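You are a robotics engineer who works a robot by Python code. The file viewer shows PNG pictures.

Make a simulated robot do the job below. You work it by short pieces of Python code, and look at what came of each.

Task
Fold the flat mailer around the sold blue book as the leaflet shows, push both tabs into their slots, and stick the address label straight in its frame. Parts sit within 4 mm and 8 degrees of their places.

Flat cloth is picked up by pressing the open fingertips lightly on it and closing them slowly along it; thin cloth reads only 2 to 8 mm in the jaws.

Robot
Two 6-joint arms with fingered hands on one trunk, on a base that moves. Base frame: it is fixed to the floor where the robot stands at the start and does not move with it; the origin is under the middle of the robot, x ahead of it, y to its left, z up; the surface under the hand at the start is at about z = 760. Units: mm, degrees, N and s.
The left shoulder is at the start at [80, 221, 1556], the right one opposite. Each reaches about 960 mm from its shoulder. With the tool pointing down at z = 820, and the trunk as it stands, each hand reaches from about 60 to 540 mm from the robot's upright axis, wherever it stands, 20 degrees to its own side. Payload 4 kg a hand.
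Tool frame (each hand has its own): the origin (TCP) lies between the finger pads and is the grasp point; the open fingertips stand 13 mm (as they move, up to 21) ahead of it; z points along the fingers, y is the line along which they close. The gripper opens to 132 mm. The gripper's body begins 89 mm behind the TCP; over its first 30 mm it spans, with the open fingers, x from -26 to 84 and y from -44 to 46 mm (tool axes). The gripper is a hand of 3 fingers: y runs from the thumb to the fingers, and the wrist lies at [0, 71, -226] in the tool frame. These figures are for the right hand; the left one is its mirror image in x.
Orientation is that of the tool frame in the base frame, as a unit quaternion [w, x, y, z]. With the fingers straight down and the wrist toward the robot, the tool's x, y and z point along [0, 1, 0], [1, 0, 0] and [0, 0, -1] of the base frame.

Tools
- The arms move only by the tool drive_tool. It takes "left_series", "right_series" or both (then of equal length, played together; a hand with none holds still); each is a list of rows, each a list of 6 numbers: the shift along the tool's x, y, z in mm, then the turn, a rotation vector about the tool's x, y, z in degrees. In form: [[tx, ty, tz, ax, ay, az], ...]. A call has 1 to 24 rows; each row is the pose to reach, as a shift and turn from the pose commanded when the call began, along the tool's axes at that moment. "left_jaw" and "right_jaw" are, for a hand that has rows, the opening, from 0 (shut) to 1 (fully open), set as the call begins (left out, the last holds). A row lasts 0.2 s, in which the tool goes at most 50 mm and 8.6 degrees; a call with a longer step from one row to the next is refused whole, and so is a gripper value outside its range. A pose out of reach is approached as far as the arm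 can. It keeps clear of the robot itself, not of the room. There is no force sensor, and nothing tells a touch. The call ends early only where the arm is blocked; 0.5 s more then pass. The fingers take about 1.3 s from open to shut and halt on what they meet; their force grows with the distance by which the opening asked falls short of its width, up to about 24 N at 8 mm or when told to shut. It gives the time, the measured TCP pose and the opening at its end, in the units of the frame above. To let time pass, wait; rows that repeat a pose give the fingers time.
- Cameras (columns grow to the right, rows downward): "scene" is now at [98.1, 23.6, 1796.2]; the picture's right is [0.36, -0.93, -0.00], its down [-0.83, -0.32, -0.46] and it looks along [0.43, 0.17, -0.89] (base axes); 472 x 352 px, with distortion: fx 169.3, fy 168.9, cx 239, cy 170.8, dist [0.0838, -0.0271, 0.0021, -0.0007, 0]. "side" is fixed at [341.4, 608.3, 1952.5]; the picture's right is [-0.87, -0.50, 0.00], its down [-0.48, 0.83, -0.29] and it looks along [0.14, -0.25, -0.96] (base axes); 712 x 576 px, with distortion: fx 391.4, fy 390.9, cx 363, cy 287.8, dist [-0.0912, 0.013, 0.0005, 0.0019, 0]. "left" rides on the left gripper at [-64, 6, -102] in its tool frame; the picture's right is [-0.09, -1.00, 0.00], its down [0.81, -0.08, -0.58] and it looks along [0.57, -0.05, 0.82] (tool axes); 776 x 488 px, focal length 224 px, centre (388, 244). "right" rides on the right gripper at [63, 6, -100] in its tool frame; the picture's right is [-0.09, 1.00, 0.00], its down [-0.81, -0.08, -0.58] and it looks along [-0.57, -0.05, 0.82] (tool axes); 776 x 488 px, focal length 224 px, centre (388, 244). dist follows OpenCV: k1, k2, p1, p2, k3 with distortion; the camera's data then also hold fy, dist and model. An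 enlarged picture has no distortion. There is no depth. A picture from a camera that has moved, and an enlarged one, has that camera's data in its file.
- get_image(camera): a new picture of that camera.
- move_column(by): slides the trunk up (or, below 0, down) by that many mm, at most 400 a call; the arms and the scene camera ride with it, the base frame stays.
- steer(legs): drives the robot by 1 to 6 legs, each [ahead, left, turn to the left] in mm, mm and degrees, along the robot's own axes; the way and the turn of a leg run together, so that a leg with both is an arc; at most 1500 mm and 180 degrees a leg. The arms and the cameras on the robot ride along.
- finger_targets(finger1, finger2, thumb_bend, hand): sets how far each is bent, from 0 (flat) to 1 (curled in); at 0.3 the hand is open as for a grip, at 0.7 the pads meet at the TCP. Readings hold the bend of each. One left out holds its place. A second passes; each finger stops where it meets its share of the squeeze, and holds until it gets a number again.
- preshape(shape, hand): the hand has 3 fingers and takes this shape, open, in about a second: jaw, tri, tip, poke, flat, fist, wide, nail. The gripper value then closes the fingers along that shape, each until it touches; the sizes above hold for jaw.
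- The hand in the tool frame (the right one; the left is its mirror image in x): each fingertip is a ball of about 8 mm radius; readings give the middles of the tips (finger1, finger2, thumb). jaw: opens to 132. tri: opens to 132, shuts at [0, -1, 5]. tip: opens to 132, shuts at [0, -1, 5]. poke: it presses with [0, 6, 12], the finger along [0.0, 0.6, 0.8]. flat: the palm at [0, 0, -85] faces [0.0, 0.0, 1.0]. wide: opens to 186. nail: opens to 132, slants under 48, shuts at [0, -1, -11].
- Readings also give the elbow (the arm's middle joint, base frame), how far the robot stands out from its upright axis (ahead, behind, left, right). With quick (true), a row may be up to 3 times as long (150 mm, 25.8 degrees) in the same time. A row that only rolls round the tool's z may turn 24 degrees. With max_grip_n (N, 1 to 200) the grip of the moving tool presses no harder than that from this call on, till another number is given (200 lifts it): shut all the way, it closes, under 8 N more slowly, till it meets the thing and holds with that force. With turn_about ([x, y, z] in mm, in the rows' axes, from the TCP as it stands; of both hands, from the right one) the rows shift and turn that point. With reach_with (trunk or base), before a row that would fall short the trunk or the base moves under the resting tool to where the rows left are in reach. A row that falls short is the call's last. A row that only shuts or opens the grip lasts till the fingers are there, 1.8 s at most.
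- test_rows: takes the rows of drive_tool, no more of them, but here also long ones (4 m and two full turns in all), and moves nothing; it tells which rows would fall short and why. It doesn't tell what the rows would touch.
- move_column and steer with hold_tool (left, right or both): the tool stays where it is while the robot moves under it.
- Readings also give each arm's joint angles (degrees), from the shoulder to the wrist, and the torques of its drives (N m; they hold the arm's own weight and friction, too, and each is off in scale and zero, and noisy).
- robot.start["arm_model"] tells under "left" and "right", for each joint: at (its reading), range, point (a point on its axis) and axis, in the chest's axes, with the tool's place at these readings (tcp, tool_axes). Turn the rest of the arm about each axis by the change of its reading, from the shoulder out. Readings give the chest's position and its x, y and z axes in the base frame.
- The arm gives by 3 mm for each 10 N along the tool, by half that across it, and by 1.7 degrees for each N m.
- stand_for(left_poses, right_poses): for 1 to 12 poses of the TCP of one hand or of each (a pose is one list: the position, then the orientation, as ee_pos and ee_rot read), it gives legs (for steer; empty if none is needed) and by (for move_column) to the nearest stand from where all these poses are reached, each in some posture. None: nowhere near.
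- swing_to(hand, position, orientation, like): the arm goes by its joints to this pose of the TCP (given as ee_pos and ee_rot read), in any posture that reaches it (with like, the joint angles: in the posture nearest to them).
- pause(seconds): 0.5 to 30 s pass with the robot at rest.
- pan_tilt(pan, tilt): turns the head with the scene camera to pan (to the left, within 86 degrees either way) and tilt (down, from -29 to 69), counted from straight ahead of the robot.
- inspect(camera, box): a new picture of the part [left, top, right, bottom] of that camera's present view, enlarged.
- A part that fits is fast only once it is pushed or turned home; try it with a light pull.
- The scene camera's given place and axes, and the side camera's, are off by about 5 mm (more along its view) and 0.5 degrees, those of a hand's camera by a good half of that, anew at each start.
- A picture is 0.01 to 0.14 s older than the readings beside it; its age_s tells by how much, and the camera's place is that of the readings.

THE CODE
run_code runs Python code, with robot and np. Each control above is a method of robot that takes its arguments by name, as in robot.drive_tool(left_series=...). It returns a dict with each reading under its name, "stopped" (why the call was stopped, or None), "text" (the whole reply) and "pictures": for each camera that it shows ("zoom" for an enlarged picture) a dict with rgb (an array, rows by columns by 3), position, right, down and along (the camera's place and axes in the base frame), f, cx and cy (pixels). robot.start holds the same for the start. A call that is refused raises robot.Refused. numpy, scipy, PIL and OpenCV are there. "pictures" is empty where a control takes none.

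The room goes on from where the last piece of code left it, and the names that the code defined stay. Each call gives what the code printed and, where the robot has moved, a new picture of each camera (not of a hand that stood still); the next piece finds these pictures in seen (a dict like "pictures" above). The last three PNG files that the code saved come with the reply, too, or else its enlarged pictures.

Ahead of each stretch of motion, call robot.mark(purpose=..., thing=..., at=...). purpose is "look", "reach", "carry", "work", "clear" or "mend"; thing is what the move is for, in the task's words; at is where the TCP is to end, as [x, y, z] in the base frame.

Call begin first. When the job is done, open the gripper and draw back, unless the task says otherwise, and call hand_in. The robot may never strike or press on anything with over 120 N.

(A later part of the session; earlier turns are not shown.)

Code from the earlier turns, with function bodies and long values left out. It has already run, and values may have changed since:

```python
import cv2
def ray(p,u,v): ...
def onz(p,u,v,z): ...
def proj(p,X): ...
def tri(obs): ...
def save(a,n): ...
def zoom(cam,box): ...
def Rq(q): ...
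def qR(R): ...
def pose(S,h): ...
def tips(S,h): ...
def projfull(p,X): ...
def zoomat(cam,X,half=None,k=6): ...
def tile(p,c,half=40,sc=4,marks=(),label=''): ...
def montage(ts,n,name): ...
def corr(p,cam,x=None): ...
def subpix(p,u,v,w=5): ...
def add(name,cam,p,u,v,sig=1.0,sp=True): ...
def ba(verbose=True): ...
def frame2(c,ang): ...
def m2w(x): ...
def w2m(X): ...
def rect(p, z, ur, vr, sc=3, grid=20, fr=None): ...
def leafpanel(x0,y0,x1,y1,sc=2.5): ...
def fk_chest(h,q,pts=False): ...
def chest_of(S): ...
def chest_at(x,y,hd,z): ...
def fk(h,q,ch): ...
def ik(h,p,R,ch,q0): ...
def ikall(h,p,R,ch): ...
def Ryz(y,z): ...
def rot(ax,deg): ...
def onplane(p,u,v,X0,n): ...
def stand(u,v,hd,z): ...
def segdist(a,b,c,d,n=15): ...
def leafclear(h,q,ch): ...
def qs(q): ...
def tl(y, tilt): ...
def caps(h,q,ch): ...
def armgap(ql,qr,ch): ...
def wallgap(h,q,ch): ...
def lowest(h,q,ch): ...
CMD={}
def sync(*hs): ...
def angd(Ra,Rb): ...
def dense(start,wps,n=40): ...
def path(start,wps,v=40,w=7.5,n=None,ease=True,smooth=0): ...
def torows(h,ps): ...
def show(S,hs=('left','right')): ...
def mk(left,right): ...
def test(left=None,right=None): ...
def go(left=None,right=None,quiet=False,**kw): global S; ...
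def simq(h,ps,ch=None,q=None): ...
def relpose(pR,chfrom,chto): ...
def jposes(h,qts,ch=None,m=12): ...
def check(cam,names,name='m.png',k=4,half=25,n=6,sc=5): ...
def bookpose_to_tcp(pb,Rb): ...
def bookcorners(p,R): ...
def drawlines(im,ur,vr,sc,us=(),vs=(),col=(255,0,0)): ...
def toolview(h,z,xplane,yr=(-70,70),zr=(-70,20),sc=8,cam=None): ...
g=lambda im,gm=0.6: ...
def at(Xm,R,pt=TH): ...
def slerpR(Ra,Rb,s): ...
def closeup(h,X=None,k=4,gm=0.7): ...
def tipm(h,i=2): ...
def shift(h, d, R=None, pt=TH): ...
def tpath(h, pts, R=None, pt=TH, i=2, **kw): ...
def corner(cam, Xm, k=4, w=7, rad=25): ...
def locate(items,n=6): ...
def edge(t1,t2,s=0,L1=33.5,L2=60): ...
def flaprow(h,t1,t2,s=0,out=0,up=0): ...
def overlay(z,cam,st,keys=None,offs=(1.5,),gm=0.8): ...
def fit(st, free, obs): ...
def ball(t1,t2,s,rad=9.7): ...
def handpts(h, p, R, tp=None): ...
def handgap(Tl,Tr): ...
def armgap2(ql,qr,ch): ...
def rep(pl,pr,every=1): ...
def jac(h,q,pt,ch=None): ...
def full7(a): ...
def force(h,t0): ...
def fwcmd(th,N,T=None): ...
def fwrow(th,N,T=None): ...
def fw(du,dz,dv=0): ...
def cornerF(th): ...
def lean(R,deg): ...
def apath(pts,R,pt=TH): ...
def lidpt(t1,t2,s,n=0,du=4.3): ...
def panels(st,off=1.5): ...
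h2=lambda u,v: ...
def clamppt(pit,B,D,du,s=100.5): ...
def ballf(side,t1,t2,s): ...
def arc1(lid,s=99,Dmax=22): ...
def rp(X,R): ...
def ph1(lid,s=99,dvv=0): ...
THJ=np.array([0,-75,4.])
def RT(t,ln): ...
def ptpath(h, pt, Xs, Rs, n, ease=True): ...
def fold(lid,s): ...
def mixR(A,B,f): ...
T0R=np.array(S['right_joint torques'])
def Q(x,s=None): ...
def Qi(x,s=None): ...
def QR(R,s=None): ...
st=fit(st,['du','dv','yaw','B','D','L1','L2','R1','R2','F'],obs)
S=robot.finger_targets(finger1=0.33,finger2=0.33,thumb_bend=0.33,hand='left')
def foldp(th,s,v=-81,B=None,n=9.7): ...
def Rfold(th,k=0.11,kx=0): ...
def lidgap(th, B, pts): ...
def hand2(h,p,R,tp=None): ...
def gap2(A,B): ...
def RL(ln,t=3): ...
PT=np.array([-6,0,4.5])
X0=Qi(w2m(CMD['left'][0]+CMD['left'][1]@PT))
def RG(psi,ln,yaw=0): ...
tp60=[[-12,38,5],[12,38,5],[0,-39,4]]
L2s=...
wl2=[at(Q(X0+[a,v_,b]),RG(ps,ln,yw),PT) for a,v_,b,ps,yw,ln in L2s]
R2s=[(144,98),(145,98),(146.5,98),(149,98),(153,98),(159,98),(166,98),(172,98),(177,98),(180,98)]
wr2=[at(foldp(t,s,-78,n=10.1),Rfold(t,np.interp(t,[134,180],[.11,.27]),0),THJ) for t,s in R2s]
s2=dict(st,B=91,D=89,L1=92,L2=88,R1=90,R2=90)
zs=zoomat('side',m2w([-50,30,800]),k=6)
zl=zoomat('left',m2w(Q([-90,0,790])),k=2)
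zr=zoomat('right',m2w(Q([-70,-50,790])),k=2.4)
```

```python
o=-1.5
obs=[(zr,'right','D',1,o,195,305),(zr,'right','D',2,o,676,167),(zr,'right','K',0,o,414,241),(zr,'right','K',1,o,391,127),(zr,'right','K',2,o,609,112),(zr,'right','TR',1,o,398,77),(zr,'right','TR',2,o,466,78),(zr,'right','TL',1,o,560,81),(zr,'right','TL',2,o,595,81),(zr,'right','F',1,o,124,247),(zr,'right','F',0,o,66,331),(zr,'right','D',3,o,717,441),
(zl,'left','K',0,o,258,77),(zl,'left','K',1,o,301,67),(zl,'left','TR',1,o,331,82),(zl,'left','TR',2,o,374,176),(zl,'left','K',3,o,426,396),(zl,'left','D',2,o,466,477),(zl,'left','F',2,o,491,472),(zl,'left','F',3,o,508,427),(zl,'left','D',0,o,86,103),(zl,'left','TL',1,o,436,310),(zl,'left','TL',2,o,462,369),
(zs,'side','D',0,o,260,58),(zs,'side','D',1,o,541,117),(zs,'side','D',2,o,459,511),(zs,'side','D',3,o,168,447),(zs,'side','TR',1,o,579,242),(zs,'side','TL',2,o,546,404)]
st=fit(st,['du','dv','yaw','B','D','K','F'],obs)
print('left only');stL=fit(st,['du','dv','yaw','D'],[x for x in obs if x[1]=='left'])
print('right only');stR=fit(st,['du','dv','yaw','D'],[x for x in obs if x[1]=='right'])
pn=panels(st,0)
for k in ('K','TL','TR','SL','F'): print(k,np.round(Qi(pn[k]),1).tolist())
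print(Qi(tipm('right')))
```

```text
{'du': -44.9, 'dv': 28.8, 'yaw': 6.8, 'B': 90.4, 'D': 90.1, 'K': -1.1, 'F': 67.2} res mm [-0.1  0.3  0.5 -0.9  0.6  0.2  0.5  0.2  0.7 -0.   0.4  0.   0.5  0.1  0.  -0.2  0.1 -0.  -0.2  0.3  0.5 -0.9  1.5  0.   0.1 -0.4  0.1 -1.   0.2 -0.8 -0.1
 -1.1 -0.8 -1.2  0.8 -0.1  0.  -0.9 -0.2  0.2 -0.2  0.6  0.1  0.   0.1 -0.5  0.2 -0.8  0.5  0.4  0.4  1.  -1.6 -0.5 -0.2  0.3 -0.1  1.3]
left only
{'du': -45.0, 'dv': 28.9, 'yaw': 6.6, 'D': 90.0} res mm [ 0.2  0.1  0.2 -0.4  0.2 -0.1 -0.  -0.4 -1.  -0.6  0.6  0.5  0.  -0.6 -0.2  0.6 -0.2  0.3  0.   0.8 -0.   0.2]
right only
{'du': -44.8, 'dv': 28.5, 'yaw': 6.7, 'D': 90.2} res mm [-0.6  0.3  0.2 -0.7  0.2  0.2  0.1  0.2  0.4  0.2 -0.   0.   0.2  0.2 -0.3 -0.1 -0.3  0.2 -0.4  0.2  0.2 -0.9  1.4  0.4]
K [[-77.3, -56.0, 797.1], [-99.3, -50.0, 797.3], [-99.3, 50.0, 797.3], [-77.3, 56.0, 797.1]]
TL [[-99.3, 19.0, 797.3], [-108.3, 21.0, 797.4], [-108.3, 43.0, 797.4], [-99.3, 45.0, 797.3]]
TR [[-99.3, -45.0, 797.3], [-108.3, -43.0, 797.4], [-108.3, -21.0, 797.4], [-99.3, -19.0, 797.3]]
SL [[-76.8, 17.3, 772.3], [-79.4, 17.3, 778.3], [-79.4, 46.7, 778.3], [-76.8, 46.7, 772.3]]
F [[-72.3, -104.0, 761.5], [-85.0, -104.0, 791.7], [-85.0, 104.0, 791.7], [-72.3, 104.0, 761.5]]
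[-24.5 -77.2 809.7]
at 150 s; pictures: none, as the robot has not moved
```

```python
import math
def simtab(pts,ph=15,mu=1.2,mun=0.4,err=(0,0),cu=1.0,cz=0.5,My=23.,Mk=108.,el=30.,N=500,trace=False):
    # pts: commanded ball centre (u,z); ph: fingertip direction below level
    Kx,Kz=-77.3,797.1;k=t=k0=t0=0.;e=math.radians(el)
    p=math.radians(ph);dx,dz=math.cos(p),-math.sin(p);bx,bz=-math.sin(p),-math.cos(p)
    C=[(0,0,7.8,mu),(-9*dx,-9*dz,8.2,mu),(-19*dx,-19*dz,9,mu),(7*dx+6.7*bx,7*dz+6.7*bz,.7,mun),(3.5*dx+7.4*bx,3.5*dz+7.4*bz,.7,mun),(0*dx+8*bx,0*dz+8*bz,.7,mun)]
    x,z=pts[0][0]+err[0],pts[0][1]+err[1];ft={};out=[];kn=20.;vx=vz=vk=vt=0
    for a,b in zip(pts,pts[1:]):
        for i in range(N):
            f=(i+1)/N;cx=a[0]+(b[0]-a[0])*f+err[0];cz_=a[1]+(b[1]-a[1])*f+err[1]
            Fx=(cx-x)/cu;Fz=(cz_-z)/cz
            k0=min(max(k0,k-e),k+e);t0=min(max(t0,t-e),t+e)
            Qk=-Mk*(k-k0)/e-max(0,k-.445)*8000;Qt=-My*(t-t0)/e
            Tx,Tz=Kx-22*math.cos(k),Kz-22*math.sin(k)
            for j,(ox,oz,an,L) in enumerate(((Kx,Kz,k,22.),(Tx,Tz,k+t,9.))):
                ax,az=-math.cos(an),-math.sin(an);nx,nz=-math.sin(an),math.cos(an)
                for m,(qx,qz,r,u_) in enumerate(C):
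                    rx,rz=x+qx-ox,z+qz-oz;s=rx*ax+rz*az;n=rx*nx+rz*nz
                    sc=min(max(s,0),L);nc=min(max(n,-1.5),1.5);ds,dn=s-sc,n-nc;d=math.hypot(ds,dn)
                    if d>=r or d<1e-6: ft.pop((j,m),None);continue
                    ex,ez=(ds*ax+dn*nx)/d,(ds*az+dn*nz)/d;fn=kn*(r-d)
                    px,pz=ox+sc*ax+nc*nx,oz+sc*az+nc*nz
                    wx=-vk*(pz-Kz)-(vt*(pz-Tz) if j else 0);wz=vk*(px-Kx)+(vt*(px-Tx) if j else 0)
                    tt=ft.get((j,m),0)+10*((vx-wx)*-ez+(vz-wz)*ex);tt=min(max(tt,-u_*fn),u_*fn);ft[(j,m)]=tt
                    gx,gz=-fn*ex+tt*-ez,-fn*ez+tt*ex   # on the card
                    Fx-=gx;Fz-=gz;Qk+=(px-Kx)*gz-(pz-Kz)*gx
                    if j: Qt+=(px-Tx)*gz-(pz-Tz)*gx
            vx,vz=Fx*.012,Fz*.012;vk=Qk*1.6e-5;vt=Qt*1.6e-4
            x+=vx;z+=vz;k+=vk;t+=vt
        out.append((round(x,1),round(z,1),round(math.degrees(k)),round(math.degrees(t)),round((cx-x)/cu,1),round((cz_-z)/cz,1)))
    return out if trace else (round(math.degrees(t0)),round(math.degrees(k0)),round(max(math.hypot(o[4],o[5]) for o in out)))
PT1=[(-109,813),(-109,806),(-109,798),(-108,791),(-106.5,786),(-104.5,782),(-102,779.5),(-99,779.5),(-96.5,781.5),(-95,784.5),(-95,784.5)]
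for r in simtab(PT1,trace=True,N=1200): print(r)
for mu in (0.8,1.6):
    print(mu,[[simtab(PT1,mu=mu,err=(a,b),N=700) for a in (-2.5,0,2.5)] for b in (-2,0,2)])
```

```text
(-109.1, 806.5, 2, 2, 0.1, -1.0)
(-109.2, 799.4, 14, 14, 0.2, -2.7)
(-109.3, 792.5, 22, 27, 1.3, -3.0)
(-108.2, 787.7, 25, 32, 1.7, -3.4)
(-107.1, 784.7, 26, 51, 2.6, -5.5)
(-105.8, 781.5, 26, 68, 3.8, -4.1)
(-104.7, 781.2, 26, 81, 5.7, -3.4)
(-104.2, 781.5, 26, 89, 7.7, -0.0)
(-104.7, 783.6, 20, 100, 9.7, 1.8)
(-104.8, 783.9, 19, 102, 9.8, 1.2)
0.8 [[(90, 0, 5), (106, 0, 6), (94, 0, 6)], [(77, 0, 7), (82, 0, 9), (94, 0, 11)], [(61, 0, 9), (55, 0, 11), (48, 0, 13)]]
1.6 [[(78, 0, 6), (83, 0, 8), (91, 0, 10)], [(64, 0, 8), (57, 0, 10), (53, 0, 13)], [(34, 0, 9), (35, 0, 11), (30, 0, 14)]]
at 150 s; pictures: none, as the robot has not moved
```

```python
import time
def simv(P_,ph,mu,ex0,ez0,cu=1.0,cz=0.5,My=23.,Mk=108.,el=30.,N=400,mun=0.4):
    # P_: (M,n,2) commanded ball centres
    M=len(P_);Kx,Kz=-77.3,797.1;k=np.zeros(M);t=k.copy();k0=k.copy();t0=k.copy();e=np.radians(el)
    p=np.radians(ph);dx,dz=np.cos(p),-np.sin(p);bx,bz=-np.sin(p),-np.cos(p)
    C=np.array([(0,0,7.8),(-9*dx,-9*dz,8.2),(7*dx+6.7*bx,7*dz+6.7*bz,.7),(3*dx+7.5*bx,3*dz+7.5*bz,.7)])
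    qx,qz,r=[C[:,i][None,:,None] for i in range(3)];u_=np.stack([mu,mu,mu*0+mun,mu*0+mun])[None];L=np.array([22.,9])[:,None,None];J=np.array([0.,1])[:,None,None]
    x,z=P_[:,0,0]+ex0,P_[:,0,1]+ez0;ft=np.zeros((2,4,M));vx=vz=vk=vt=np.zeros(M);fm=np.zeros(M)
    for w in range(P_.shape[1]-1):
        a,b=P_[:,w],P_[:,w+1]
        for i in range(N):
            c=a+(b-a)*(i+1)/N;Fx=(c[:,0]+ex0-x)/cu;Fz=(c[:,1]+ez0-z)/cz;fm=np.maximum(fm,Fx*Fx+Fz*Fz)
            k0=np.clip(k0,k-e,k+e);t0=np.clip(t0,t-e,t+e)
            Tx,Tz=Kx-22*np.cos(k),Kz-22*np.sin(k);an=np.stack([k,k+t])[:,None];ca,sa=np.cos(an),np.sin(an)
            ox=Kx+J*(Tx-Kx);oz=Kz+J*(Tz-Kz)
            rx,rz=x+qx-ox,z+qz-oz;s=-rx*ca-rz*sa;n=-rx*sa+rz*ca
            sc=np.clip(s,0,L);nc=np.clip(n,-1.5,1.5);ds,dn=s-sc,n-nc;d=np.sqrt(ds*ds+dn*dn)+1e-9
            fn=20*np.maximum(r-d,0);ex,ez=(-ds*ca-dn*sa)/d,(-ds*sa+dn*ca)/d
            px,pz=ox-sc*ca-nc*sa,oz-sc*sa+nc*ca
            wx=-vk*(pz-Kz)-J*vt*(pz-Tz);wz=vk*(px-Kx)+J*vt*(px-Tx)
            ft=np.clip(ft+10*(-(vx-wx)*ez+(vz-wz)*ex),-u_*fn,u_*fn)
            gx,gz=-fn*ex-ft*ez,-fn*ez+ft*ex
            Qk=-Mk*(k-k0)/e-np.maximum(0,k-.445)*8000+((px-Kx)*gz-(pz-Kz)*gx).sum((0,1))
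            Qt=-My*(t-t0)/e+((px[1]-Tx)*gz[1]-(pz[1]-Tz)*gx[1]).sum(0)
            vx,vz=(Fx-gx.sum((0,1)))*.016,(Fz-gz.sum((0,1)))*.016;vk=Qk*2e-5;vt=Qt*2.2e-4
            x=x+vx;z=z+vz;k=k+vk;t=t+vt
    return np.degrees(t0),np.degrees(k0),np.sqrt(fm),np.degrees(k),np.degrees(t)
cases=np.array([(m,a,b) for m in (0.8,1.6) for a,b in ((0,0),(-2.2,-1.8),(2.2,-1.8),(-2.2,1.8),(2.2,1.8))])
def evalp(Ps,ph,N=330):
    n=len(Ps);P_=np.repeat(Ps,len(cases),0);cs=np.tile(cases,(n,1))
    return [o.reshape(n,-1) for o in simv(P_,ph,cs[:,0],cs[:,1],cs[:,2],N=N)]
def cem(mu0,ph,it,sd0=1.8,n=48,seed=0):
    rng=np.random.default_rng(seed);m=np.array(mu0,float);sd=np.full(m.shape,sd0)
    for _ in range(it):
        Ps=m+sd*rng.standard_normal((n,)+m.shape);Ps[0]=m;Ps[:,0,1]=812;Ps[:,0,0]=Ps[:,1,0]
        t0,k0,f,_,_=evalp(Ps,ph);cost=((t0-106)**2).mean(1)**.5+.5*np.abs(t0-106).max(1)+np.abs(k0).mean(1)+2*np.maximum(f.max(1)-10,0)
        b=np.argsort(cost)[:8];m=Ps[b].mean(0);sd=.6*sd+.4*(Ps[b].std(0)+.3)
        print(round(cost[0],1),round(cost[b[0]],1),np.round(t0[b[0]]),round(f[b[0]].max()))
    return m
t_=time.time()
m0=[(-108,812),(-108,798),(-107,788),(-104.5,781),(-101,777),(-97,777),(-95,781),(-95,785)]
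m1=cem(m0,15,7);print(np.round(m1,1).tolist(),time.time()-t_)
```

```text
76.2 65.9 [117.  52.  71.  95. 127. 101.  99. 113.  79.  73.] 17
66.8 63.6 [104.  53.  73.  86. 117.  91.  89. 102.  73.  73.] 15
68.3 57.3 [111.  56.  74.  92. 116. 100.  97. 113.  80.  74.] 14
64.8 58.1 [111.  62.  81.  88. 124.  96.  91. 109.  70.  62.] 15
62.8 55.2 [111.  62.  85. 101. 123. 103.  97. 111.  84.  74.] 16
61.1 51.1 [ 90.  68.  84. 112. 109. 109. 101.  94.  89.  84.] 17
58.0 52.2 [111.  60.  74. 100. 124. 106.  92. 112.  91.  95.] 15
[[-106.4, 812.0], [-106.4, 794.9], [-110.2, 789.9], [-105.1, 781.3], [-95.7, 779.1], [-97.6, 775.3], [-91.7, 781.8], [-95.5, 784.7]] 6.78414511680603
at 150 s; pictures: none, as the robot has not moved
```

```python
cases=np.array([(m,a,b) for m in (0.8,1.6) for a,b in ((0,0),(-1.1,-1),(1.1,-1),(-1.1,1),(1.1,1))])
res={}
for ph in (12,35):
    m=cem(m1,ph,8,sd0=1.5,seed=1);m=cem(m,ph,4,sd0=.6,seed=2);res[ph]=m;print(ph,np.round(m,1).tolist())
    for r in simtab([tuple(x) for x in m],ph=ph,trace=True,N=900): print('   ',r)
```

```text
44.4 34.6 [120. 115.  94. 113. 126. 106. 108. 117.  89.  83.] 15
28.8 27.5 [118. 112.  93. 114. 124. 108. 107. 114.  98.  98.] 14
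26.6 25.8 [116. 111. 115. 108. 120. 103. 104. 112.  91.  91.] 14
27.1 23.3 [116. 111. 109. 107. 122. 105. 104. 114.  89.  96.] 13
24.9 19.5 [114. 109. 115. 108. 119. 106. 104. 112.  94.  99.] 13
24.3 24.3 [114. 108. 114. 111. 120. 101. 101. 110.  89.  89.] 13
22.4 19.9 [113. 108. 111. 106. 119. 105. 103. 112.  94.  98.] 13
24.7 19.4 [112. 106. 113. 102. 119. 101. 100. 109.  90.  96.] 12
19.9 18.1 [113. 108. 111. 107. 118. 104. 102. 111.  92.  99.] 12
18.9 18.0 [111. 106. 109. 105. 116. 103. 101. 109.  92.  97.] 12
19.1 15.2 [112. 107. 108. 106. 118. 104. 102. 110.  96. 101.] 12
17.8 14.4 [111. 107. 114. 106. 116. 105. 102. 110.  96. 103.] 12
12 [[-107.5, 812.0], [-107.5, 795.3], [-110.8, 789.2], [-104.3, 781.5], [-100.2, 778.6], [-98.1, 775.3], [-92.9, 784.5], [-95.3, 782.1]]
    (np.float64(-108.0), np.float64(797.8), 18, 15, np.float64(0.4), np.float64(-5.0))
    (np.float64(-110.9), np.float64(790.6), 19, 24, np.float64(0.1), np.float64(-2.9))
    (np.float64(-107.2), np.float64(784.8), 26, 49, np.float64(2.9), np.float64(-6.4))
    (np.float64(-105.0), np.float64(780.6), 26, 76, np.float64(4.8), np.float64(-4.0))
    (np.float64(-101.9), np.float64(776.3), 25, 91, np.float64(3.8), np.float64(-1.9))
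    (np.float64(-100.1), np.float64(783.2), 11, 139, np.float64(7.1), np.float64(2.7))
    (np.float64(-97.8), np.float64(782.1), 6, 136, np.float64(2.5), np.float64(-0.1))
38.7 21.8 [107.  95. 105. 110. 109. 111. 103. 104. 106. 113.] 16
28.0 16.7 [100.  91. 105. 111. 113. 109. 108. 109. 112. 116.] 11
20.5 16.6 [108. 101. 114. 113. 115. 111. 101. 111. 115. 115.] 13
15.5 12.4 [105.  96. 105. 107. 108. 106. 101. 102. 104. 113.] 11
12.9 11.2 [105.  98. 108. 108. 109. 106. 103. 105. 112. 113.] 12
14.3 13.4 [109.  97. 107. 109. 110. 108. 104. 106. 109. 116.] 12
13.8 11.0 [104.  97. 107. 109. 109. 107. 104. 107. 111. 112.] 11
12.5 10.8 [106. 101. 111. 103. 112. 108.  99. 107. 108. 108.] 12
10.7 10.1 [104.  98. 108. 108. 108. 105. 105. 105. 111. 110.] 11
10.3 9.9 [105.  99. 109. 108. 109. 106. 105. 106. 112. 111.] 11
10.3 9.5 [104.  98. 107. 110. 111. 106. 106. 105. 111. 110.] 11
9.9 9.1 [104.  99. 109. 110. 111. 105. 105. 106. 111. 108.] 11
35 [[-105.7, 812.0], [-105.7, 795.9], [-110.0, 784.9], [-104.8, 779.2], [-98.7, 776.4], [-94.9, 773.7], [-90.0, 782.6], [-94.2, 782.4]]
    (np.float64(-106.3), np.float64(798.1), 17, 20, np.float64(0.6), np.float64(-4.3))
    (np.float64(-109.6), np.float64(787.1), 25, 27, np.float64(-0.4), np.float64(-4.5))
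    (np.float64(-107.4), np.float64(781.4), 26, 55, np.float64(2.6), np.float64(-4.4))
    (np.float64(-103.2), np.float64(777.7), 26, 85, np.float64(4.5), np.float64(-2.7))
    (np.float64(-97.2), np.float64(774.1), 16, 93, np.float64(2.4), np.float64(-0.9))
    (np.float64(-94.7), np.float64(781.1), 1, 135, np.float64(4.7), np.float64(3.0))
    (np.float64(-95.8), np.float64(781.9), -3, 128, np.float64(1.6), np.float64(1.1))
at 150 s; pictures: none, as the robot has not moved
```

```python
RTB=RG(76,47);TJ=np.array([0,-59,6.3])
wl=ptpath('left',TJ,[Q([-135,10,822]),Q([-106,-32,813.5])],[mixR(CMD['left'][1],RTB,.55),RTB],6)
wr=[shift('right',[0,0,-d]) for d in (1,2,3,4,4.5,4.5)]
tp100=[[-12,58,6],[12,58,6],[0,-59,6]]
chk=wl+[at(Q(x),RTB,TJ) for x in ([-110,-32,785],[-95,-32,774],[-90,-32,783],[-110,32,813],[-95,32,774])]
print([(round(gap2(hand2('left',*l,tp=tp100),hand2('right',*wr[-1]))),round(min(hand2('left',*l,tp=tp100)[0][:,2]-hand2('left',*l,tp=tp100)[1]))) for l in chk])
rep(chk,wr,every=2)
robot.mark(purpose='reach',thing='right tab of the mailer',at=[float(x) for x in wl[-1][0]])
go(wl,wr,left_jaw=100/186)
T0L=np.array(S['left_joint torques'])
print([np.round(Qi(tipm('left',i)),1) for i in range(3)],Qi(tipm('right')),force('right',T0R))
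def views(keys=('K','TL','TR'),s=None,k=3.5,X=None,ov=True):
    s=st if s is None else s;X=tips(S,'left')[2]+[0,0,-8] if X is None else X;ims=[];zz_=[]
    for cam,kk in (('left',k),('right',k*1.35)):
        z=zoomat(cam,X,k=kk);zz_.append(z)
        im=overlay(z,cam,s,keys=keys,offs=(-1.5,),gm=.55) if ov else g(z['rgb'],.55).copy()
        zc=corr(z,cam);T_=tips(S,'left')[2];c=proj(zc,T_);r=8*zc['f']/((T_-zc['position'])@zc['along'])
        if ov: cv2.circle(im,(int(c[0]),int(c[1])),int(r),(0,255,0),1)
        ims.append(im)
    save(np.vstack(ims),'a.png');return zz_
zl,zr=views()
```

```text
[(84, 793), (62, 802), (40, 810), (25, 812), (16, 808), (13, 806), (34, 777), (25, 766), (29, 775), (36, 805), (56, 766)]
0 [-81, -47, 126, -7, -96, 67] 0 [-26, -12, 99, 34, -77, -76] 0 arms 207 hands 92 leaf 124 wall 394 286
2 [-69, -43, 128, -10, -97, 59] 0 [-26, -12, 99, 34, -77, -76] 0 arms 189 hands 49 leaf 148 wall 362 286
4 [-62, -37, 126, -10, -95, 57] 0 [-26, -12, 99, 34, -77, -77] 0 arms 157 hands 11 leaf 150 wall 330 286
6 [-63, -35, 120, -10, -91, 60] 0 [-26, -12, 99, 34, -77, -77] 0 arms 136 hands 17 leaf 141 wall 327 286
8 [-56, -34, 119, -11, -90, 53] 0 [-26, -12, 99, 34, -77, -77] 0 arms 124 hands 0 leaf 145 wall 307 286
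10 [-42, -42, 121, -12, -80, 41] 0 [-26, -12, 99, 34, -77, -77] 0 arms 162 hands 43 leaf 119 wall 319 286
left m [-113.2  -24.9  858. ] err [-2.7  0.7 -1.7] ang 0.0 w 100.3 q [-63, -36, 125, -10, -95, 60] tips [[-12.2, 58.1, 5.1], [11.6, 57.9, 4.1], [0.6, -59.3, 4.0]]
right m [-62.1 -35.7 881.1] err [-0.6  0.8  8.1] ang 0.3 w 129.7 q [-27, -13, 101, 33, -77, -75] tips [[11.8, 73.8, 4.6], [-12.3, 73.8, 4.6], [0.7, -73.2, 4.2]]
t 152.8 stopped None chest [161.9, 148.6, 1431.6] base [163.7, 149.7, 9.8]
[array([-34. , -71.2, 893.6]), array([-30.9, -48.1, 898.4]), array([-110.4,  -30.3,  813.3])] [-25.  -77.3 809.4] [  0.4  -2.2 -24. ]
at 153 s; pictures: scene, left, side, a.png
```

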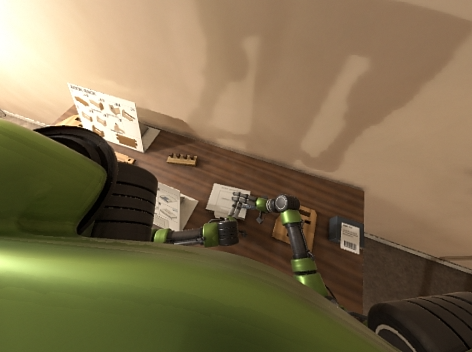

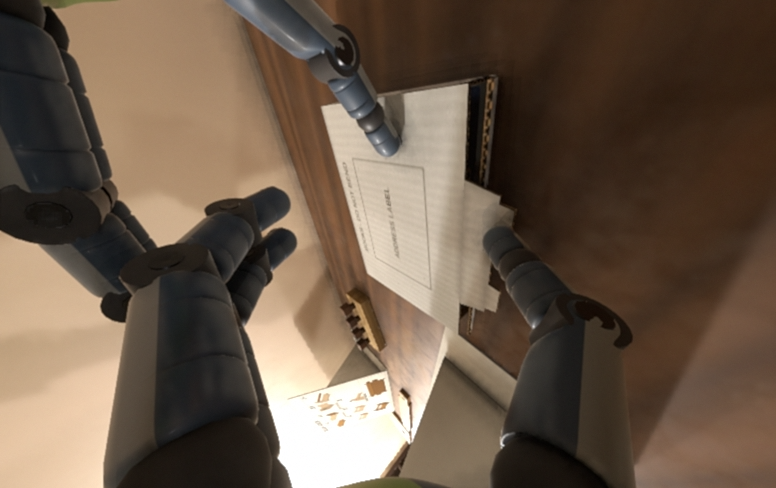

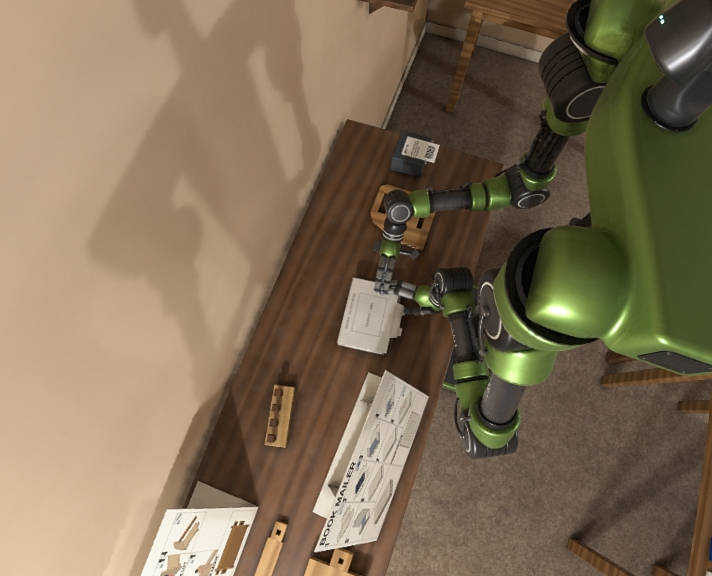

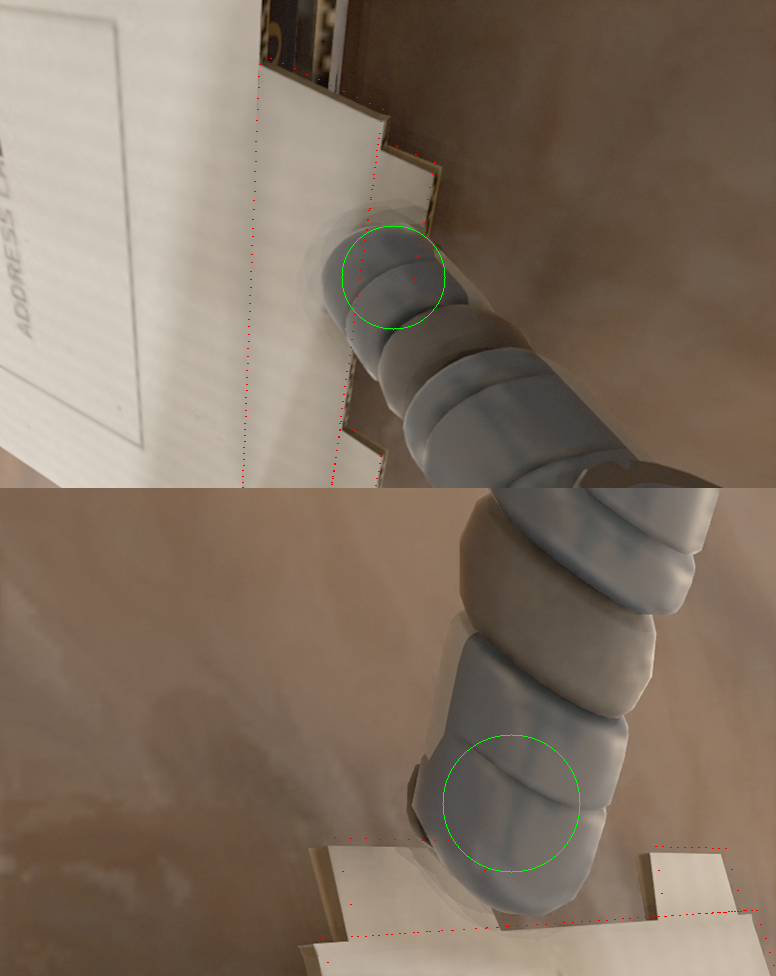

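```python
def sphere_from(z,cam,pts,r=8.):
    zc=corr(z,cam);D_=np.array([ray(zc,u+.5,v+.5) for u,v in pts]);n=np.linalg.lstsq(D_,np.ones(len(pts)),rcond=None)[0]
    ca=1/np.linalg.norm(n);d=n*ca;return zc['position'],d,np.sqrt(1-ca*ca)
def sil(im,z,cam,X,r=8.,col=(0,255,0)):
    zc=corr(z,cam);d=X-zc['position'];L=np.linalg.norm(d);d/=L;a=np.cross(d,[0,0,1.]);a/=np.linalg.norm(a);b=np.cross(d,a)
    for t in np.linspace(0,2*np.pi,120):
        c=proj(zc,zc['position']+d*np.sqrt(L*L-r*r)+r*(a*np.cos(t)+b*np.sin(t)));cv2.circle(im,(int(c[0]),int(c[1])),0,col,-1)
c1,d1,s1=sphere_from(zl,'left',[(322,282),(326,255),(345,234),(375,224),(405,226)])
c2,d2,s2_=sphere_from(zr,'right',[(430,848-488),(460,893-488),(490,910-488),(525,916-488),(565,907-488),(592,878-488),(603,840-488)])
A=np.zeros((3,3));b=np.zeros(3)
for c,d in ((c1,d1),(c2,d2)):
    M=np.eye(3)-np.outer(d,d);A+=M;b+=M@c
Xb=np.linalg.solve(A,b);print('ball',Qi(w2m(Xb)),'radii',np.linalg.norm(Xb-c1)*s1,np.linalg.norm(Xb-c2)*s2_,'miss',np.linalg.norm(np.cross(Xb-c1,d1)))
for nm,(a,b_) in dict(TR1=((433,175),(329,846-488)),K1=((385,125),(313,946-488)),TL0=((343,428),(657,919-488))).items():
    Y=tri([(corr(zl,'left'),a[0]+.5,a[1]+.5),(corr(zr,'right'),b_[0]+.5,b_[1]+.5)]);print(nm,Qi(w2m(Y[0])),Y[1])
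print('cmd ball',Qi(w2m(CMD['left'][0]+CMD['left'][1]@TJ)),'cam',Qi(w2m(c1)),Qi(w2m(c2)))
p,R=pose(S,'left');print('cam from S',Qi(w2m(p+R@[-64,6,-102])),Qi(w2m(zl['position'])),'ball in tool',R.T@(Xb-p))
```

```text
ball [-109.   -30.   812.9] radii 8.440351554279019 9.969923592832107 miss 0.8097053978910181
TR1 [-107.5  -38.9  794.5] [array([ 4. , -2.3]), array([6.6, 4.3])]
K1 [-98.3 -45.2 793. ] [array([ 4.1, -2.5]), array([7.2, 4.2])]
TL0 [-98.7  24.5 794.4] [array([ 2.1, -1.1]), array([3. , 1.7])]
cmd ball [-106.   -32.   813.5] cam [-148.8 -106.2  918.6] [ -95.9 -163.9  912.8]
cam from S [-155.4 -108.8  920.4] [-154.4 -108.7  921.1] ball in tool [  1.  -58.7   5.3]
at 153 s; pictures: none, as the robot has not moved
```

```python
OFF=np.array([3.0,0,-0.3])
def tabrows(v,pts): return [at(Q(np.array([u,v,z])+OFF),RTB,TJ) for u,z in pts]
ST1=[(-106,807),(-106,796),(-108,790),(-109.5,785),(-104.8,779.2),(-98.7,776.4),(-94.9,774)]
wl=tabrows(-32.5,ST1)
robot.mark(purpose='work',thing='right tab of the mailer',at=[float(x) for x in wl[-1][0]])
go(wl,None)
print(Qi(tipm('left')),force('left',T0L),Qi(tipm('right')))
zl,zr=views(s=dict(st,K=16,TR=93),X=m2w(Q([-98,-38,785])))
```

```text
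left m [-99.9 -24.  821. ] err [-3.5  0.4  1.1] ang 0.2 w 101.7 q [-58, -34, 118, -11, -89, 56] tips [[-12.2, 58.1, 5.1], [11.6, 57.9, 4.1], [-0.3, -63.0, 3.8]]
t 154.9 stopped None chest [161.4, 148.5, 1431.5] base [163.8, 149.7, 9.8]
[-100.   -30.9  773.8] [ 3.2  0.2 -0.3] [-23.9 -76.3 809.6]
at 155 s; pictures: scene, left, side, a.png
```

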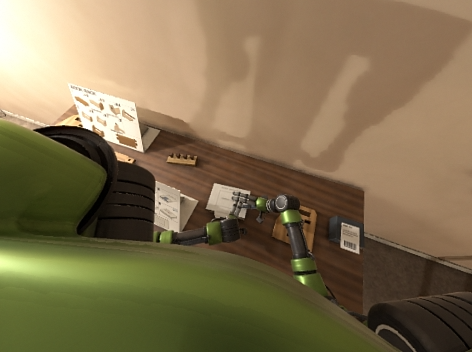

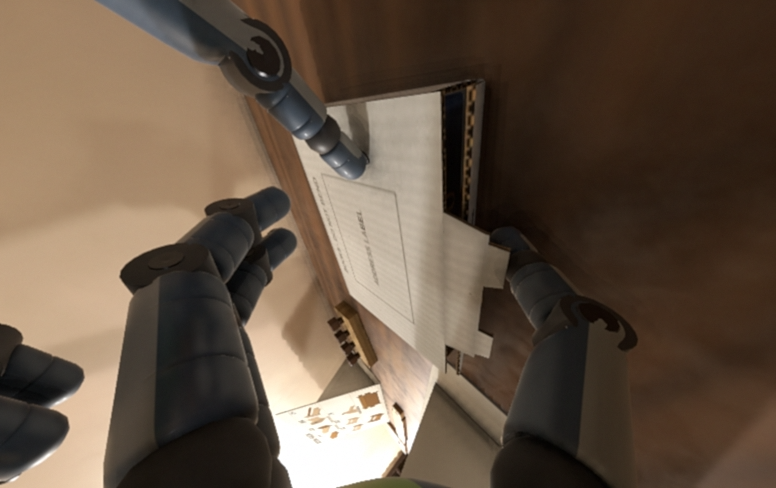

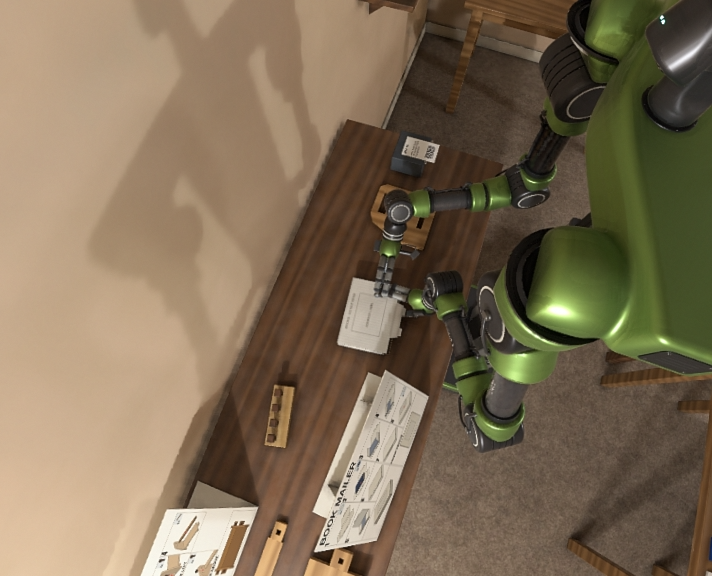

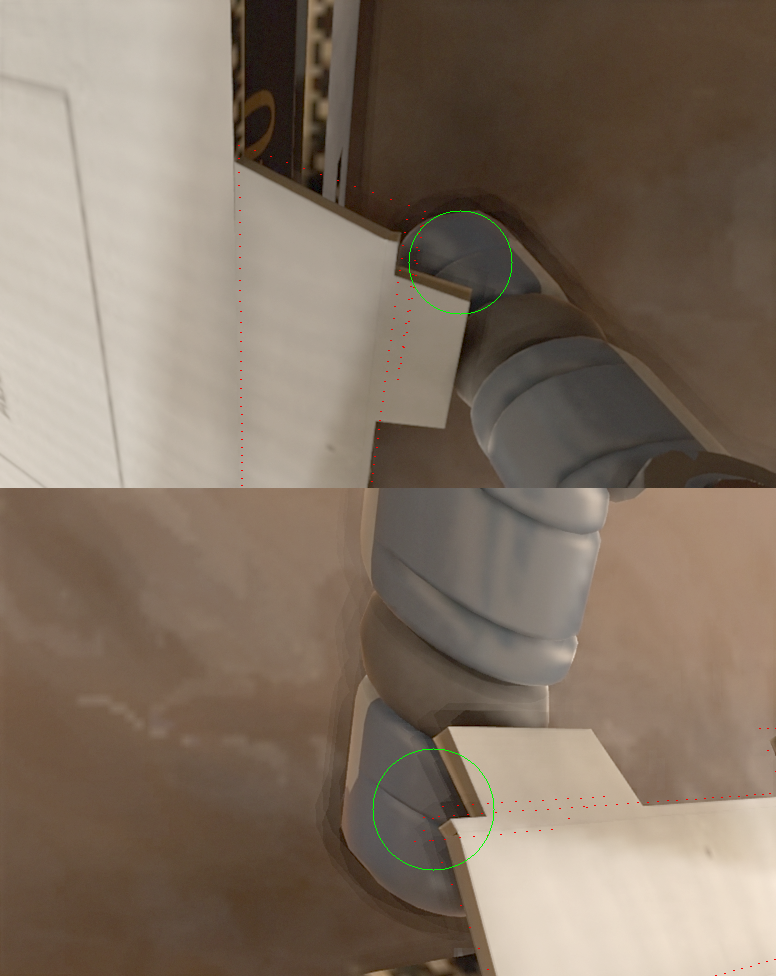

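```python
o=-1.5
obs=[(zl,'left','K',1,o,397,241),(zl,'left','TR',1,o,470,301),(zl,'left','TR',2,o,445,428),(zl,'left','TR',0,o,395,275),(zl,'left','TR',3,o,376,422),(zl,'left','K',0,o,234,162),
(zr,'right','K',1,o,453,332),(zr,'right','TR',0,o,486,328),(zr,'right','TR',1,o,448,239),(zr,'right','TR',2,o,591,242),(zr,'right','TR',3,o,644,317)]
s3=fit(dict(st,K=0,TR=25),['du','dv','K','TR'],obs)
s4=fit(dict(st,K=0,TR=25),['du','dv','K','TR'],obs[:6])
print(np.round(Qi(panels(s3,0)['TR']),1))
X=tips(S,'left')[2];im=g(zl['rgb'],.55).copy();sil(im,zl,'left',X);im2=g(zr['rgb'],.55).copy();sil(im2,zr,'right',X);save(np.vstack([im,im2]),'a.png')
```

```text
{'du': -45.1, 'dv': 32.9, 'K': 12.4, 'TR': 3.0} res mm [ 0.2 -0.5 -0.1 -0.9 -0.  -1.8  0.1 -0.9  0.2 -2.1  0.3  1.2  1.1 -0.6  1.2 -0.6  1.1 -0.6  0.5 -0.8  0.4 -0.6]
{'du': -45.8, 'dv': 31.3, 'K': 3.1, 'TR': 12.8} res mm [-0.2  0.2 -0.   0.1 -0.  -0.2 -0.2  0.1 -0.1 -0.5  0.8  0.1]
[[ -98.4  -40.9  792.1]
 [-107.1  -38.9  789.7]
 [-107.1  -16.9  789.7]
 [ -98.4  -14.9  792.1]]
at 155 s; pictures: a.png
```

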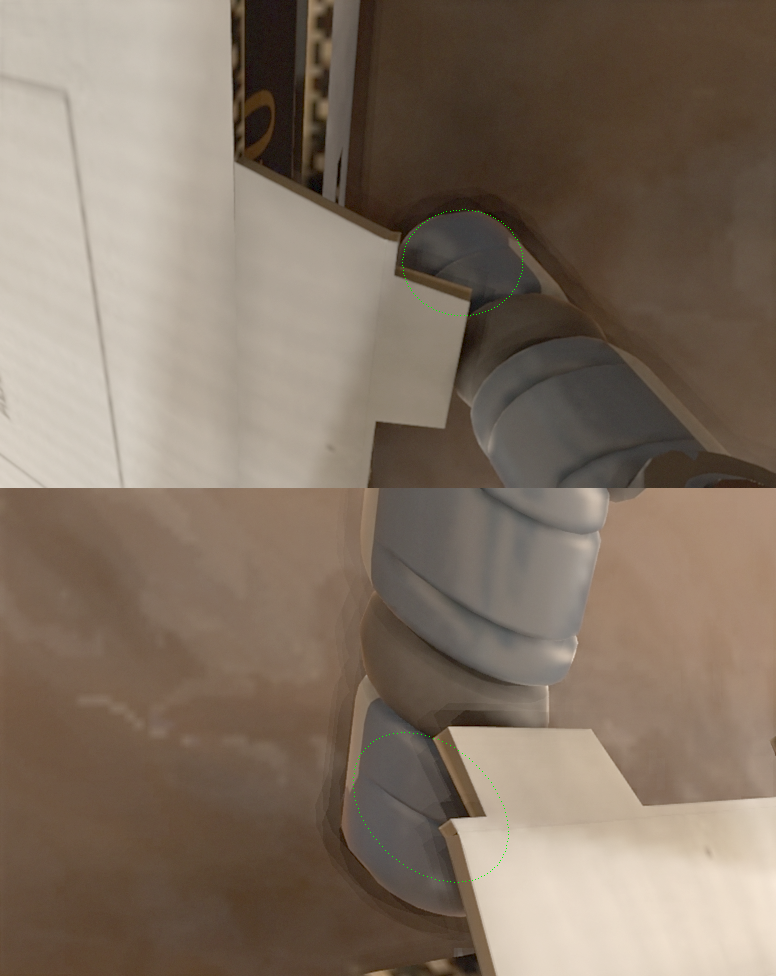

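```python
def simv(P_,ph,mu,ex0,ez0,My,Mk,ts=0.,ks=0.,ya=47,cu=0.85,cz=0.45,el=30.,N=400,mun=0.4,bl=2.0,w0=0.,trace=False):
    M=len(P_);Kx,Kz=-77.3,797.1;k=np.zeros(M)+np.radians(ks);t=np.zeros(M)+np.radians(ts);k0=k.copy();t0=t.copy();e=np.radians(el)
    p=np.radians(ph);dx,dz=np.cos(p),-np.sin(p);bx,bz=-np.sin(p),-np.cos(p);yx,yz=np.cos(np.radians(ya)),np.sin(np.radians(ya))
    C=np.array([(0,0,7.8),(-9*dx,-9*dz,8.2),(-19*dx,-19*dz,9),(7*dx+6.7*bx,7*dz+6.7*bz,.7),(3*dx+7.5*bx,3*dz+7.5*bz,.7)])
    qx,qz,r=[C[:,i][None,:,None] for i in range(3)];u_=np.stack([mu,mu,mu,mu*0+mun,mu*0+mun])[None];L=np.array([22.,9])[:,None,None];J=np.array([0.,1])[:,None,None]
    hx,hz=P_[:,0,0]+ex0,P_[:,0,1]+ez0;w=np.zeros(M)+w0;ft=np.zeros((2,5,M));vx=vz=vk=vt=np.zeros(M);fm=np.zeros(M);tr=[]
    for ww in range(P_.shape[1]-1):
        a,b=P_[:,ww],P_[:,ww+1]
        for i in range(N):
            x,z=hx+w*yx,hz+w*yz
            c=a+(b-a)*(i+1)/N;Fx=(c[:,0]+ex0-hx)/cu;Fz=(c[:,1]+ez0-hz)/cz;fm=np.maximum(fm,Fx*Fx+Fz*Fz)
            k0=np.clip(k0,k-e,k+e);t0=np.clip(t0,t-e,t+e)
            Tx,Tz=Kx-22*np.cos(k),Kz-22*np.sin(k);an=np.stack([k,k+t])[:,None];ca,sa=np.cos(an),np.sin(an)
            ox=Kx+J*(Tx-Kx);oz=Kz+J*(Tz-Kz)
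            rx,rz=x+qx-ox,z+qz-oz;s=-rx*ca-rz*sa;n=-rx*sa+rz*ca
            sc=np.clip(s,0,L);nc=np.clip(n,-1.5,1.5);ds,dn=s-sc,n-nc;d=np.sqrt(ds*ds+dn*dn)+1e-9
            fn=20*np.maximum(r-d,0);ex,ez=(-ds*ca-dn*sa)/d,(-ds*sa+dn*ca)/d
            px,pz=ox-sc*ca-nc*sa,oz-sc*sa+nc*ca
            wx=-vk*(pz-Kz)-J*vt*(pz-Tz);wz=vk*(px-Kx)+J*vt*(px-Tx)
            ft=np.clip(ft+10*(-(vx-wx)*ez+(vz-wz)*ex),-u_*fn,u_*fn)
            gx,gz=-fn*ex-ft*ez,-fn*ez+ft*ex;Gx,Gz=gx.sum((0,1)),gz.sum((0,1))
            Qk=-Mk*(k-k0)/e-np.maximum(0,k-.445)*8000+((px-Kx)*gz-(pz-Kz)*gx).sum((0,1))
            Qt=-My*(t-t0)/e+((px[1]-Tx)*gz[1]-(pz[1]-Tz)*gx[1]).sum(0)
            Qw=-(Gx*yx+Gz*yz)-4*(w-np.clip(w,-bl,bl));Qw=Qw-np.clip(Qw,-.6,.6)
            dhx,dhz,dw=(Fx-Gx)*.012,(Fz-Gz)*.012,Qw*.008;vx,vz=dhx+dw*yx,dhz+dw*yz;vk=Qk*2e-5;vt=Qt*2.2e-4
            hx=hx+dhx;hz=hz+dhz;w=w+dw;k=k+vk;t=t+vt
        tr.append(np.round([x[0],z[0],np.degrees(k[0]),np.degrees(t[0]),Fx[0],Fz[0],w[0]],1).tolist())
    return tr if trace else (np.degrees(t0),np.degrees(k0),np.sqrt(fm),np.degrees(k),np.degrees(t))
one=np.ones(1)
# the stroke just made: centre of the thumb's play at tool y=-61, z=4.3; arm 3.3 mm short
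d_=-2*np.array([.66,.71])-2*np.array([.73,-.68])+[3-3.3,0]
P0=np.array([[(-106,813.5)]+ST1],float)+d_
for My_,Mk_ in ((23,108),(23,160),(17,108)):
    print(My_,Mk_,[np.round(o_,0) for o_ in simv(P0,34,1.2*one,0*one,0*one,My_*one,Mk_*one,w0=2,N=600)])
for r in simv(P0,34,1.2*one,0*one,0*one,23*one,108*one,w0=2,N=600,trace=True): print(r)
```

```text
23 108 [array([61.]), array([0.]), array([6.]), array([22.]), array([90.])]
23 160 [array([64.]), array([0.]), array([6.]), array([6.]), array([80.])]
17 108 [array([66.]), array([0.]), array([5.]), array([12.]), array([85.])]
[-107.7, 808.8, 0.0, 0.0, 0.0, -0.9, 2.0]
[-107.8, 799.3, 13.8, 18.8, 0.3, -3.8, 2.2]
[-108.7, 793.5, 18.4, 20.3, -0.8, -3.9, 2.5]
[-110.5, 788.5, 21.9, 26.0, -0.4, -3.7, 2.5]
[-108.0, 783.3, 25.8, 47.0, 2.2, -5.2, 2.5]
[-104.6, 779.5, 25.8, 77.7, 4.9, -3.7, 2.0]
[-100.9, 774.2, 22.0, 89.9, 3.3, -0.9, -0.2]
at 155 s; pictures: none, as the robot has not moved
```

```python
TJ=np.array([0,-61,4.5]);OFF=np.array([2.5,0,-0.5])
wl=tabrows(-30.5,[(-108,776),(-121,784),(-124,798),(-117,811),(-106,812),(-104.5,805),(-104.5,798),(-105,792)])
robot.mark(purpose='mend',thing='right tab of the mailer',at=[float(x) for x in wl[-1][0]])
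go(wl,None)
print(Qi(tipm('left')),force('left',T0L),Qi(tipm('right')))
zl,zr=views(X=m2w(Q([-98,-38,790])),ov=False)
za=zoomat('left',m2w(Q([-80,20,790])),k=3);save(g(za['rgb'],.55),'b.png')
```

```text
left m [-107.3  -24.2  840.6] err [-2.9 -0.3  2.7] ang 0.3 w 99.1 q [-61, -35, 122, -10, -92, 58] tips [[-12.2, 58.1, 5.1], [11.6, 57.9, 4.1], [-0.8, -57.9, 4.5]]
t 157.2 stopped None chest [162.4, 147.9, 1431.1] base [163.7, 149.7, 9.8]
[-103.6  -31.9  796.5] [ 3.9  0.3 -8.1] [-23.5 -77.  808.9]
at 157 s; pictures: scene, left, side, a.png, b.png
```

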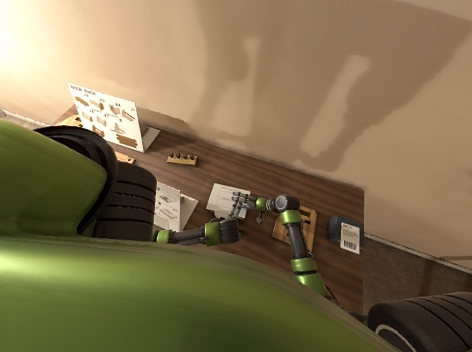

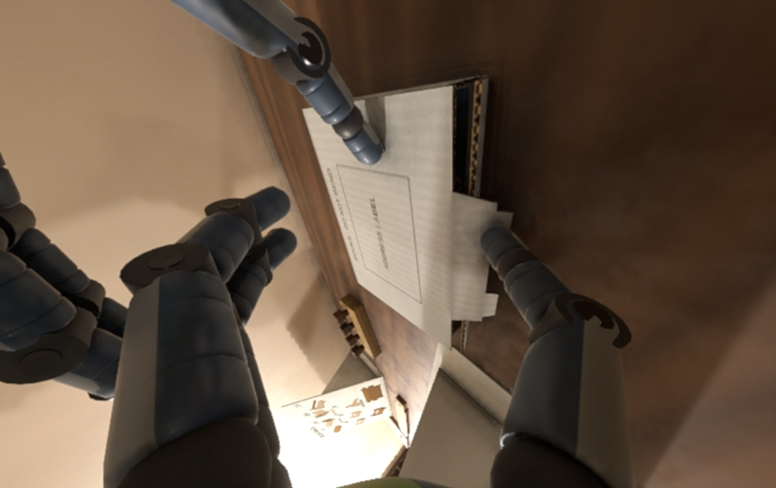

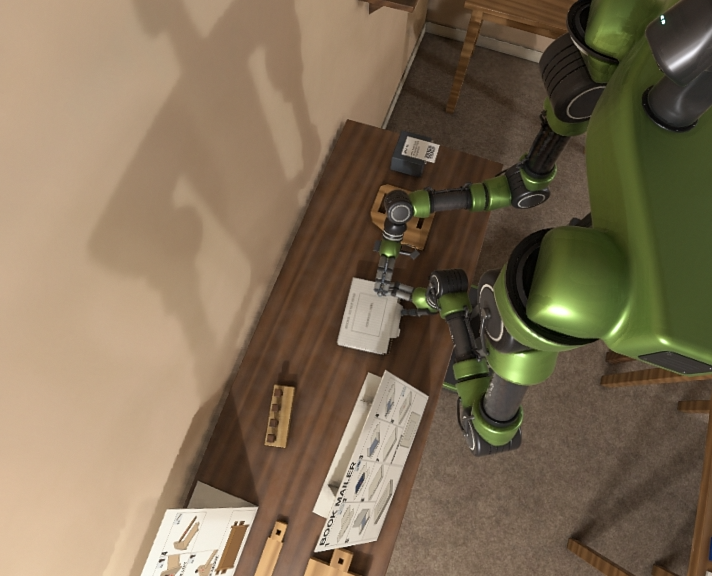

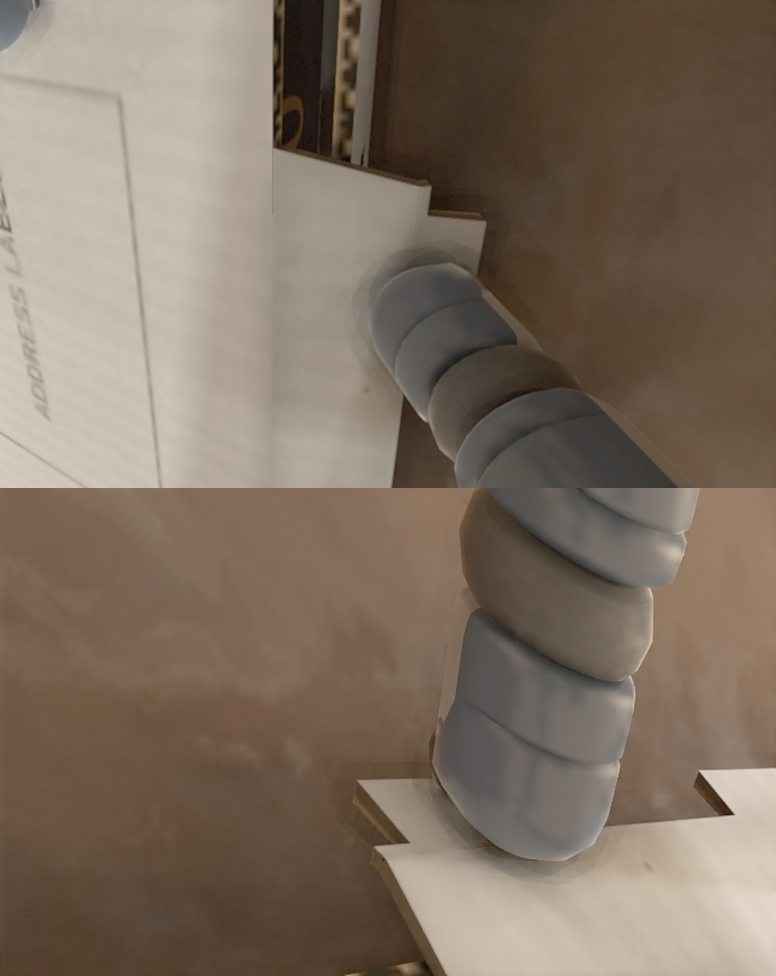

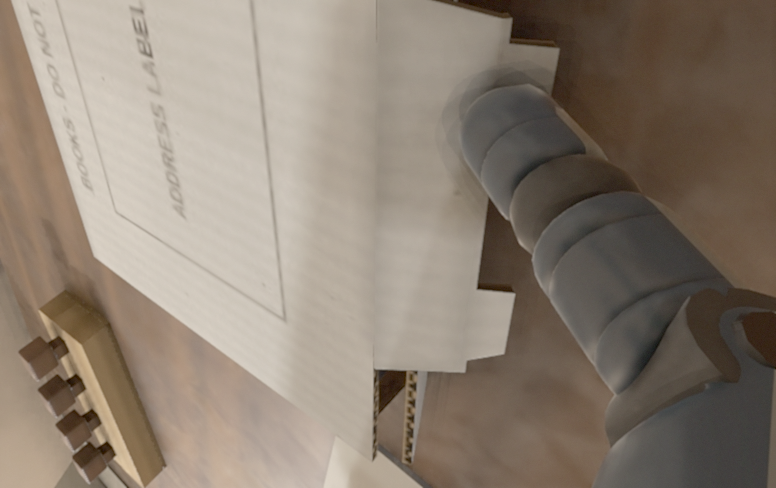

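```python
obs=[(zl,'left','K',1,o,418,185),(zl,'left','TR',0,o,429,216),(zl,'left','TR',1,o,486,221),(zl,'left','K',0,o,273,149),(za,'left','TL',0,o,478,289),(za,'left','TL',1,o,515,293),(za,'left','TL',2,o,506,354),(za,'left','K',2,o,466,373),(za,'left','K',3,o,374,370),(za,'left','D',2,o,374,460),(za,'left','D',3,o,95,256),(za,'left','F',2,o,414,464)]
obr=[(zr,'right','K',1,o,375,357),(zr,'right','TR',0,o,409,355),(zr,'right','TR',1,o,358,293),(zr,'right','TL',0,o,735,326),(zr,'right','TL',1,o,699,283)]
s3=fit(dict(st,K=25,TR=15),['du','dv','yaw','K','TR','TL','F'],obs)
s4=fit(s3,['du','dv','TR','TL'],obr)
print(np.round(Qi(panels(s3,0)['TR'],s3),1),Qi(tipm('left'),s3))
```

```text
{'du': -45.5, 'dv': 30.2, 'yaw': 7.1, 'K': 23.3, 'TR': 20.5, 'TL': 20.0, 'F': 66.5} res mm [ 1.1  0.2 -0.5 -0.  -0.1 -0.1  0.2 -0.2 -0.4  0.3  0.2  0.  -0.1 -0.1 -0.5 -0.1  0.7 -0.7  0.1  0.4 -1.2  1.1  0.1 -0.3]
{'du': -43.5, 'dv': 29.0, 'TR': 20.4, 'TL': 23.2} res mm [ 0.3  0.7  0.2  0.  -0.4 -0.1  0.2 -0.3 -0.4 -0.2]
[[ -97.4  -45.   788.2]
 [-103.8  -43.   781.9]
 [-103.8  -21.   781.9]
 [ -97.4  -19.   788.2]] [-103.3  -32.9  796.5]
at 157 s; pictures: none, as the robot has not moved
```

```python
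Mys=np.array([46,60,75,90,110,135.]);n_=len(Mys);o1=np.ones(n_)
for mun in (0.4,0.8):
  for el in (30,):
    r=simv(np.repeat(P0,n_,0),34,1.2*o1,0*o1,0*o1,Mys,108*o1,w0=2,N=700,mun=mun,el=el);print('stroke 1',mun,[np.round(x).tolist() for x in r[:3]])
P1=np.array([[(-106,812),(-104.5,805),(-104.5,798),(-105,792),(-105,792)]],float)+[0.5,0]
for My_ in (46,75,110):
    for ts in (8,13):
        print(My_,ts,simv(P1,34,1.2*one,0*one,0*one,My_*one,108*one,ts=ts,w0=-2,N=700,trace=True)[-1])
```

```text
stroke 1 0.4 [[51.0, 41.0, 25.0, 18.0, 9.0, 0.0], [0.0, 0.0, 0.0, 0.0, 0.0, 0.0], [12.0, 17.0, 20.0, 21.0, 23.0, 24.0]]
stroke 1 0.8 [[51.0, 41.0, 25.0, 18.0, 9.0, 0.0], [0.0, 0.0, 0.0, 0.0, 0.0, 0.0], [12.0, 17.0, 20.0, 21.0, 23.0, 24.0]]
46 8 [-104.1, 795.1, 25.5, 19.5, 1.4, -3.2, 2.2]
46 13 [-104.3, 794.9, 24.6, 24.3, 1.5, -2.9, 2.2]
75 8 [-104.1, 795.4, 25.6, 16.0, 1.4, -3.8, 2.3]
75 13 [-104.1, 795.0, 25.5, 20.0, 1.4, -3.1, 2.2]
110 8 [-104.0, 795.6, 25.7, 13.8, 1.4, -4.2, 2.4]
110 13 [-104.1, 795.2, 25.6, 18.1, 1.4, -3.4, 2.3]
at 157 s; pictures: none, as the robot has not moved
```

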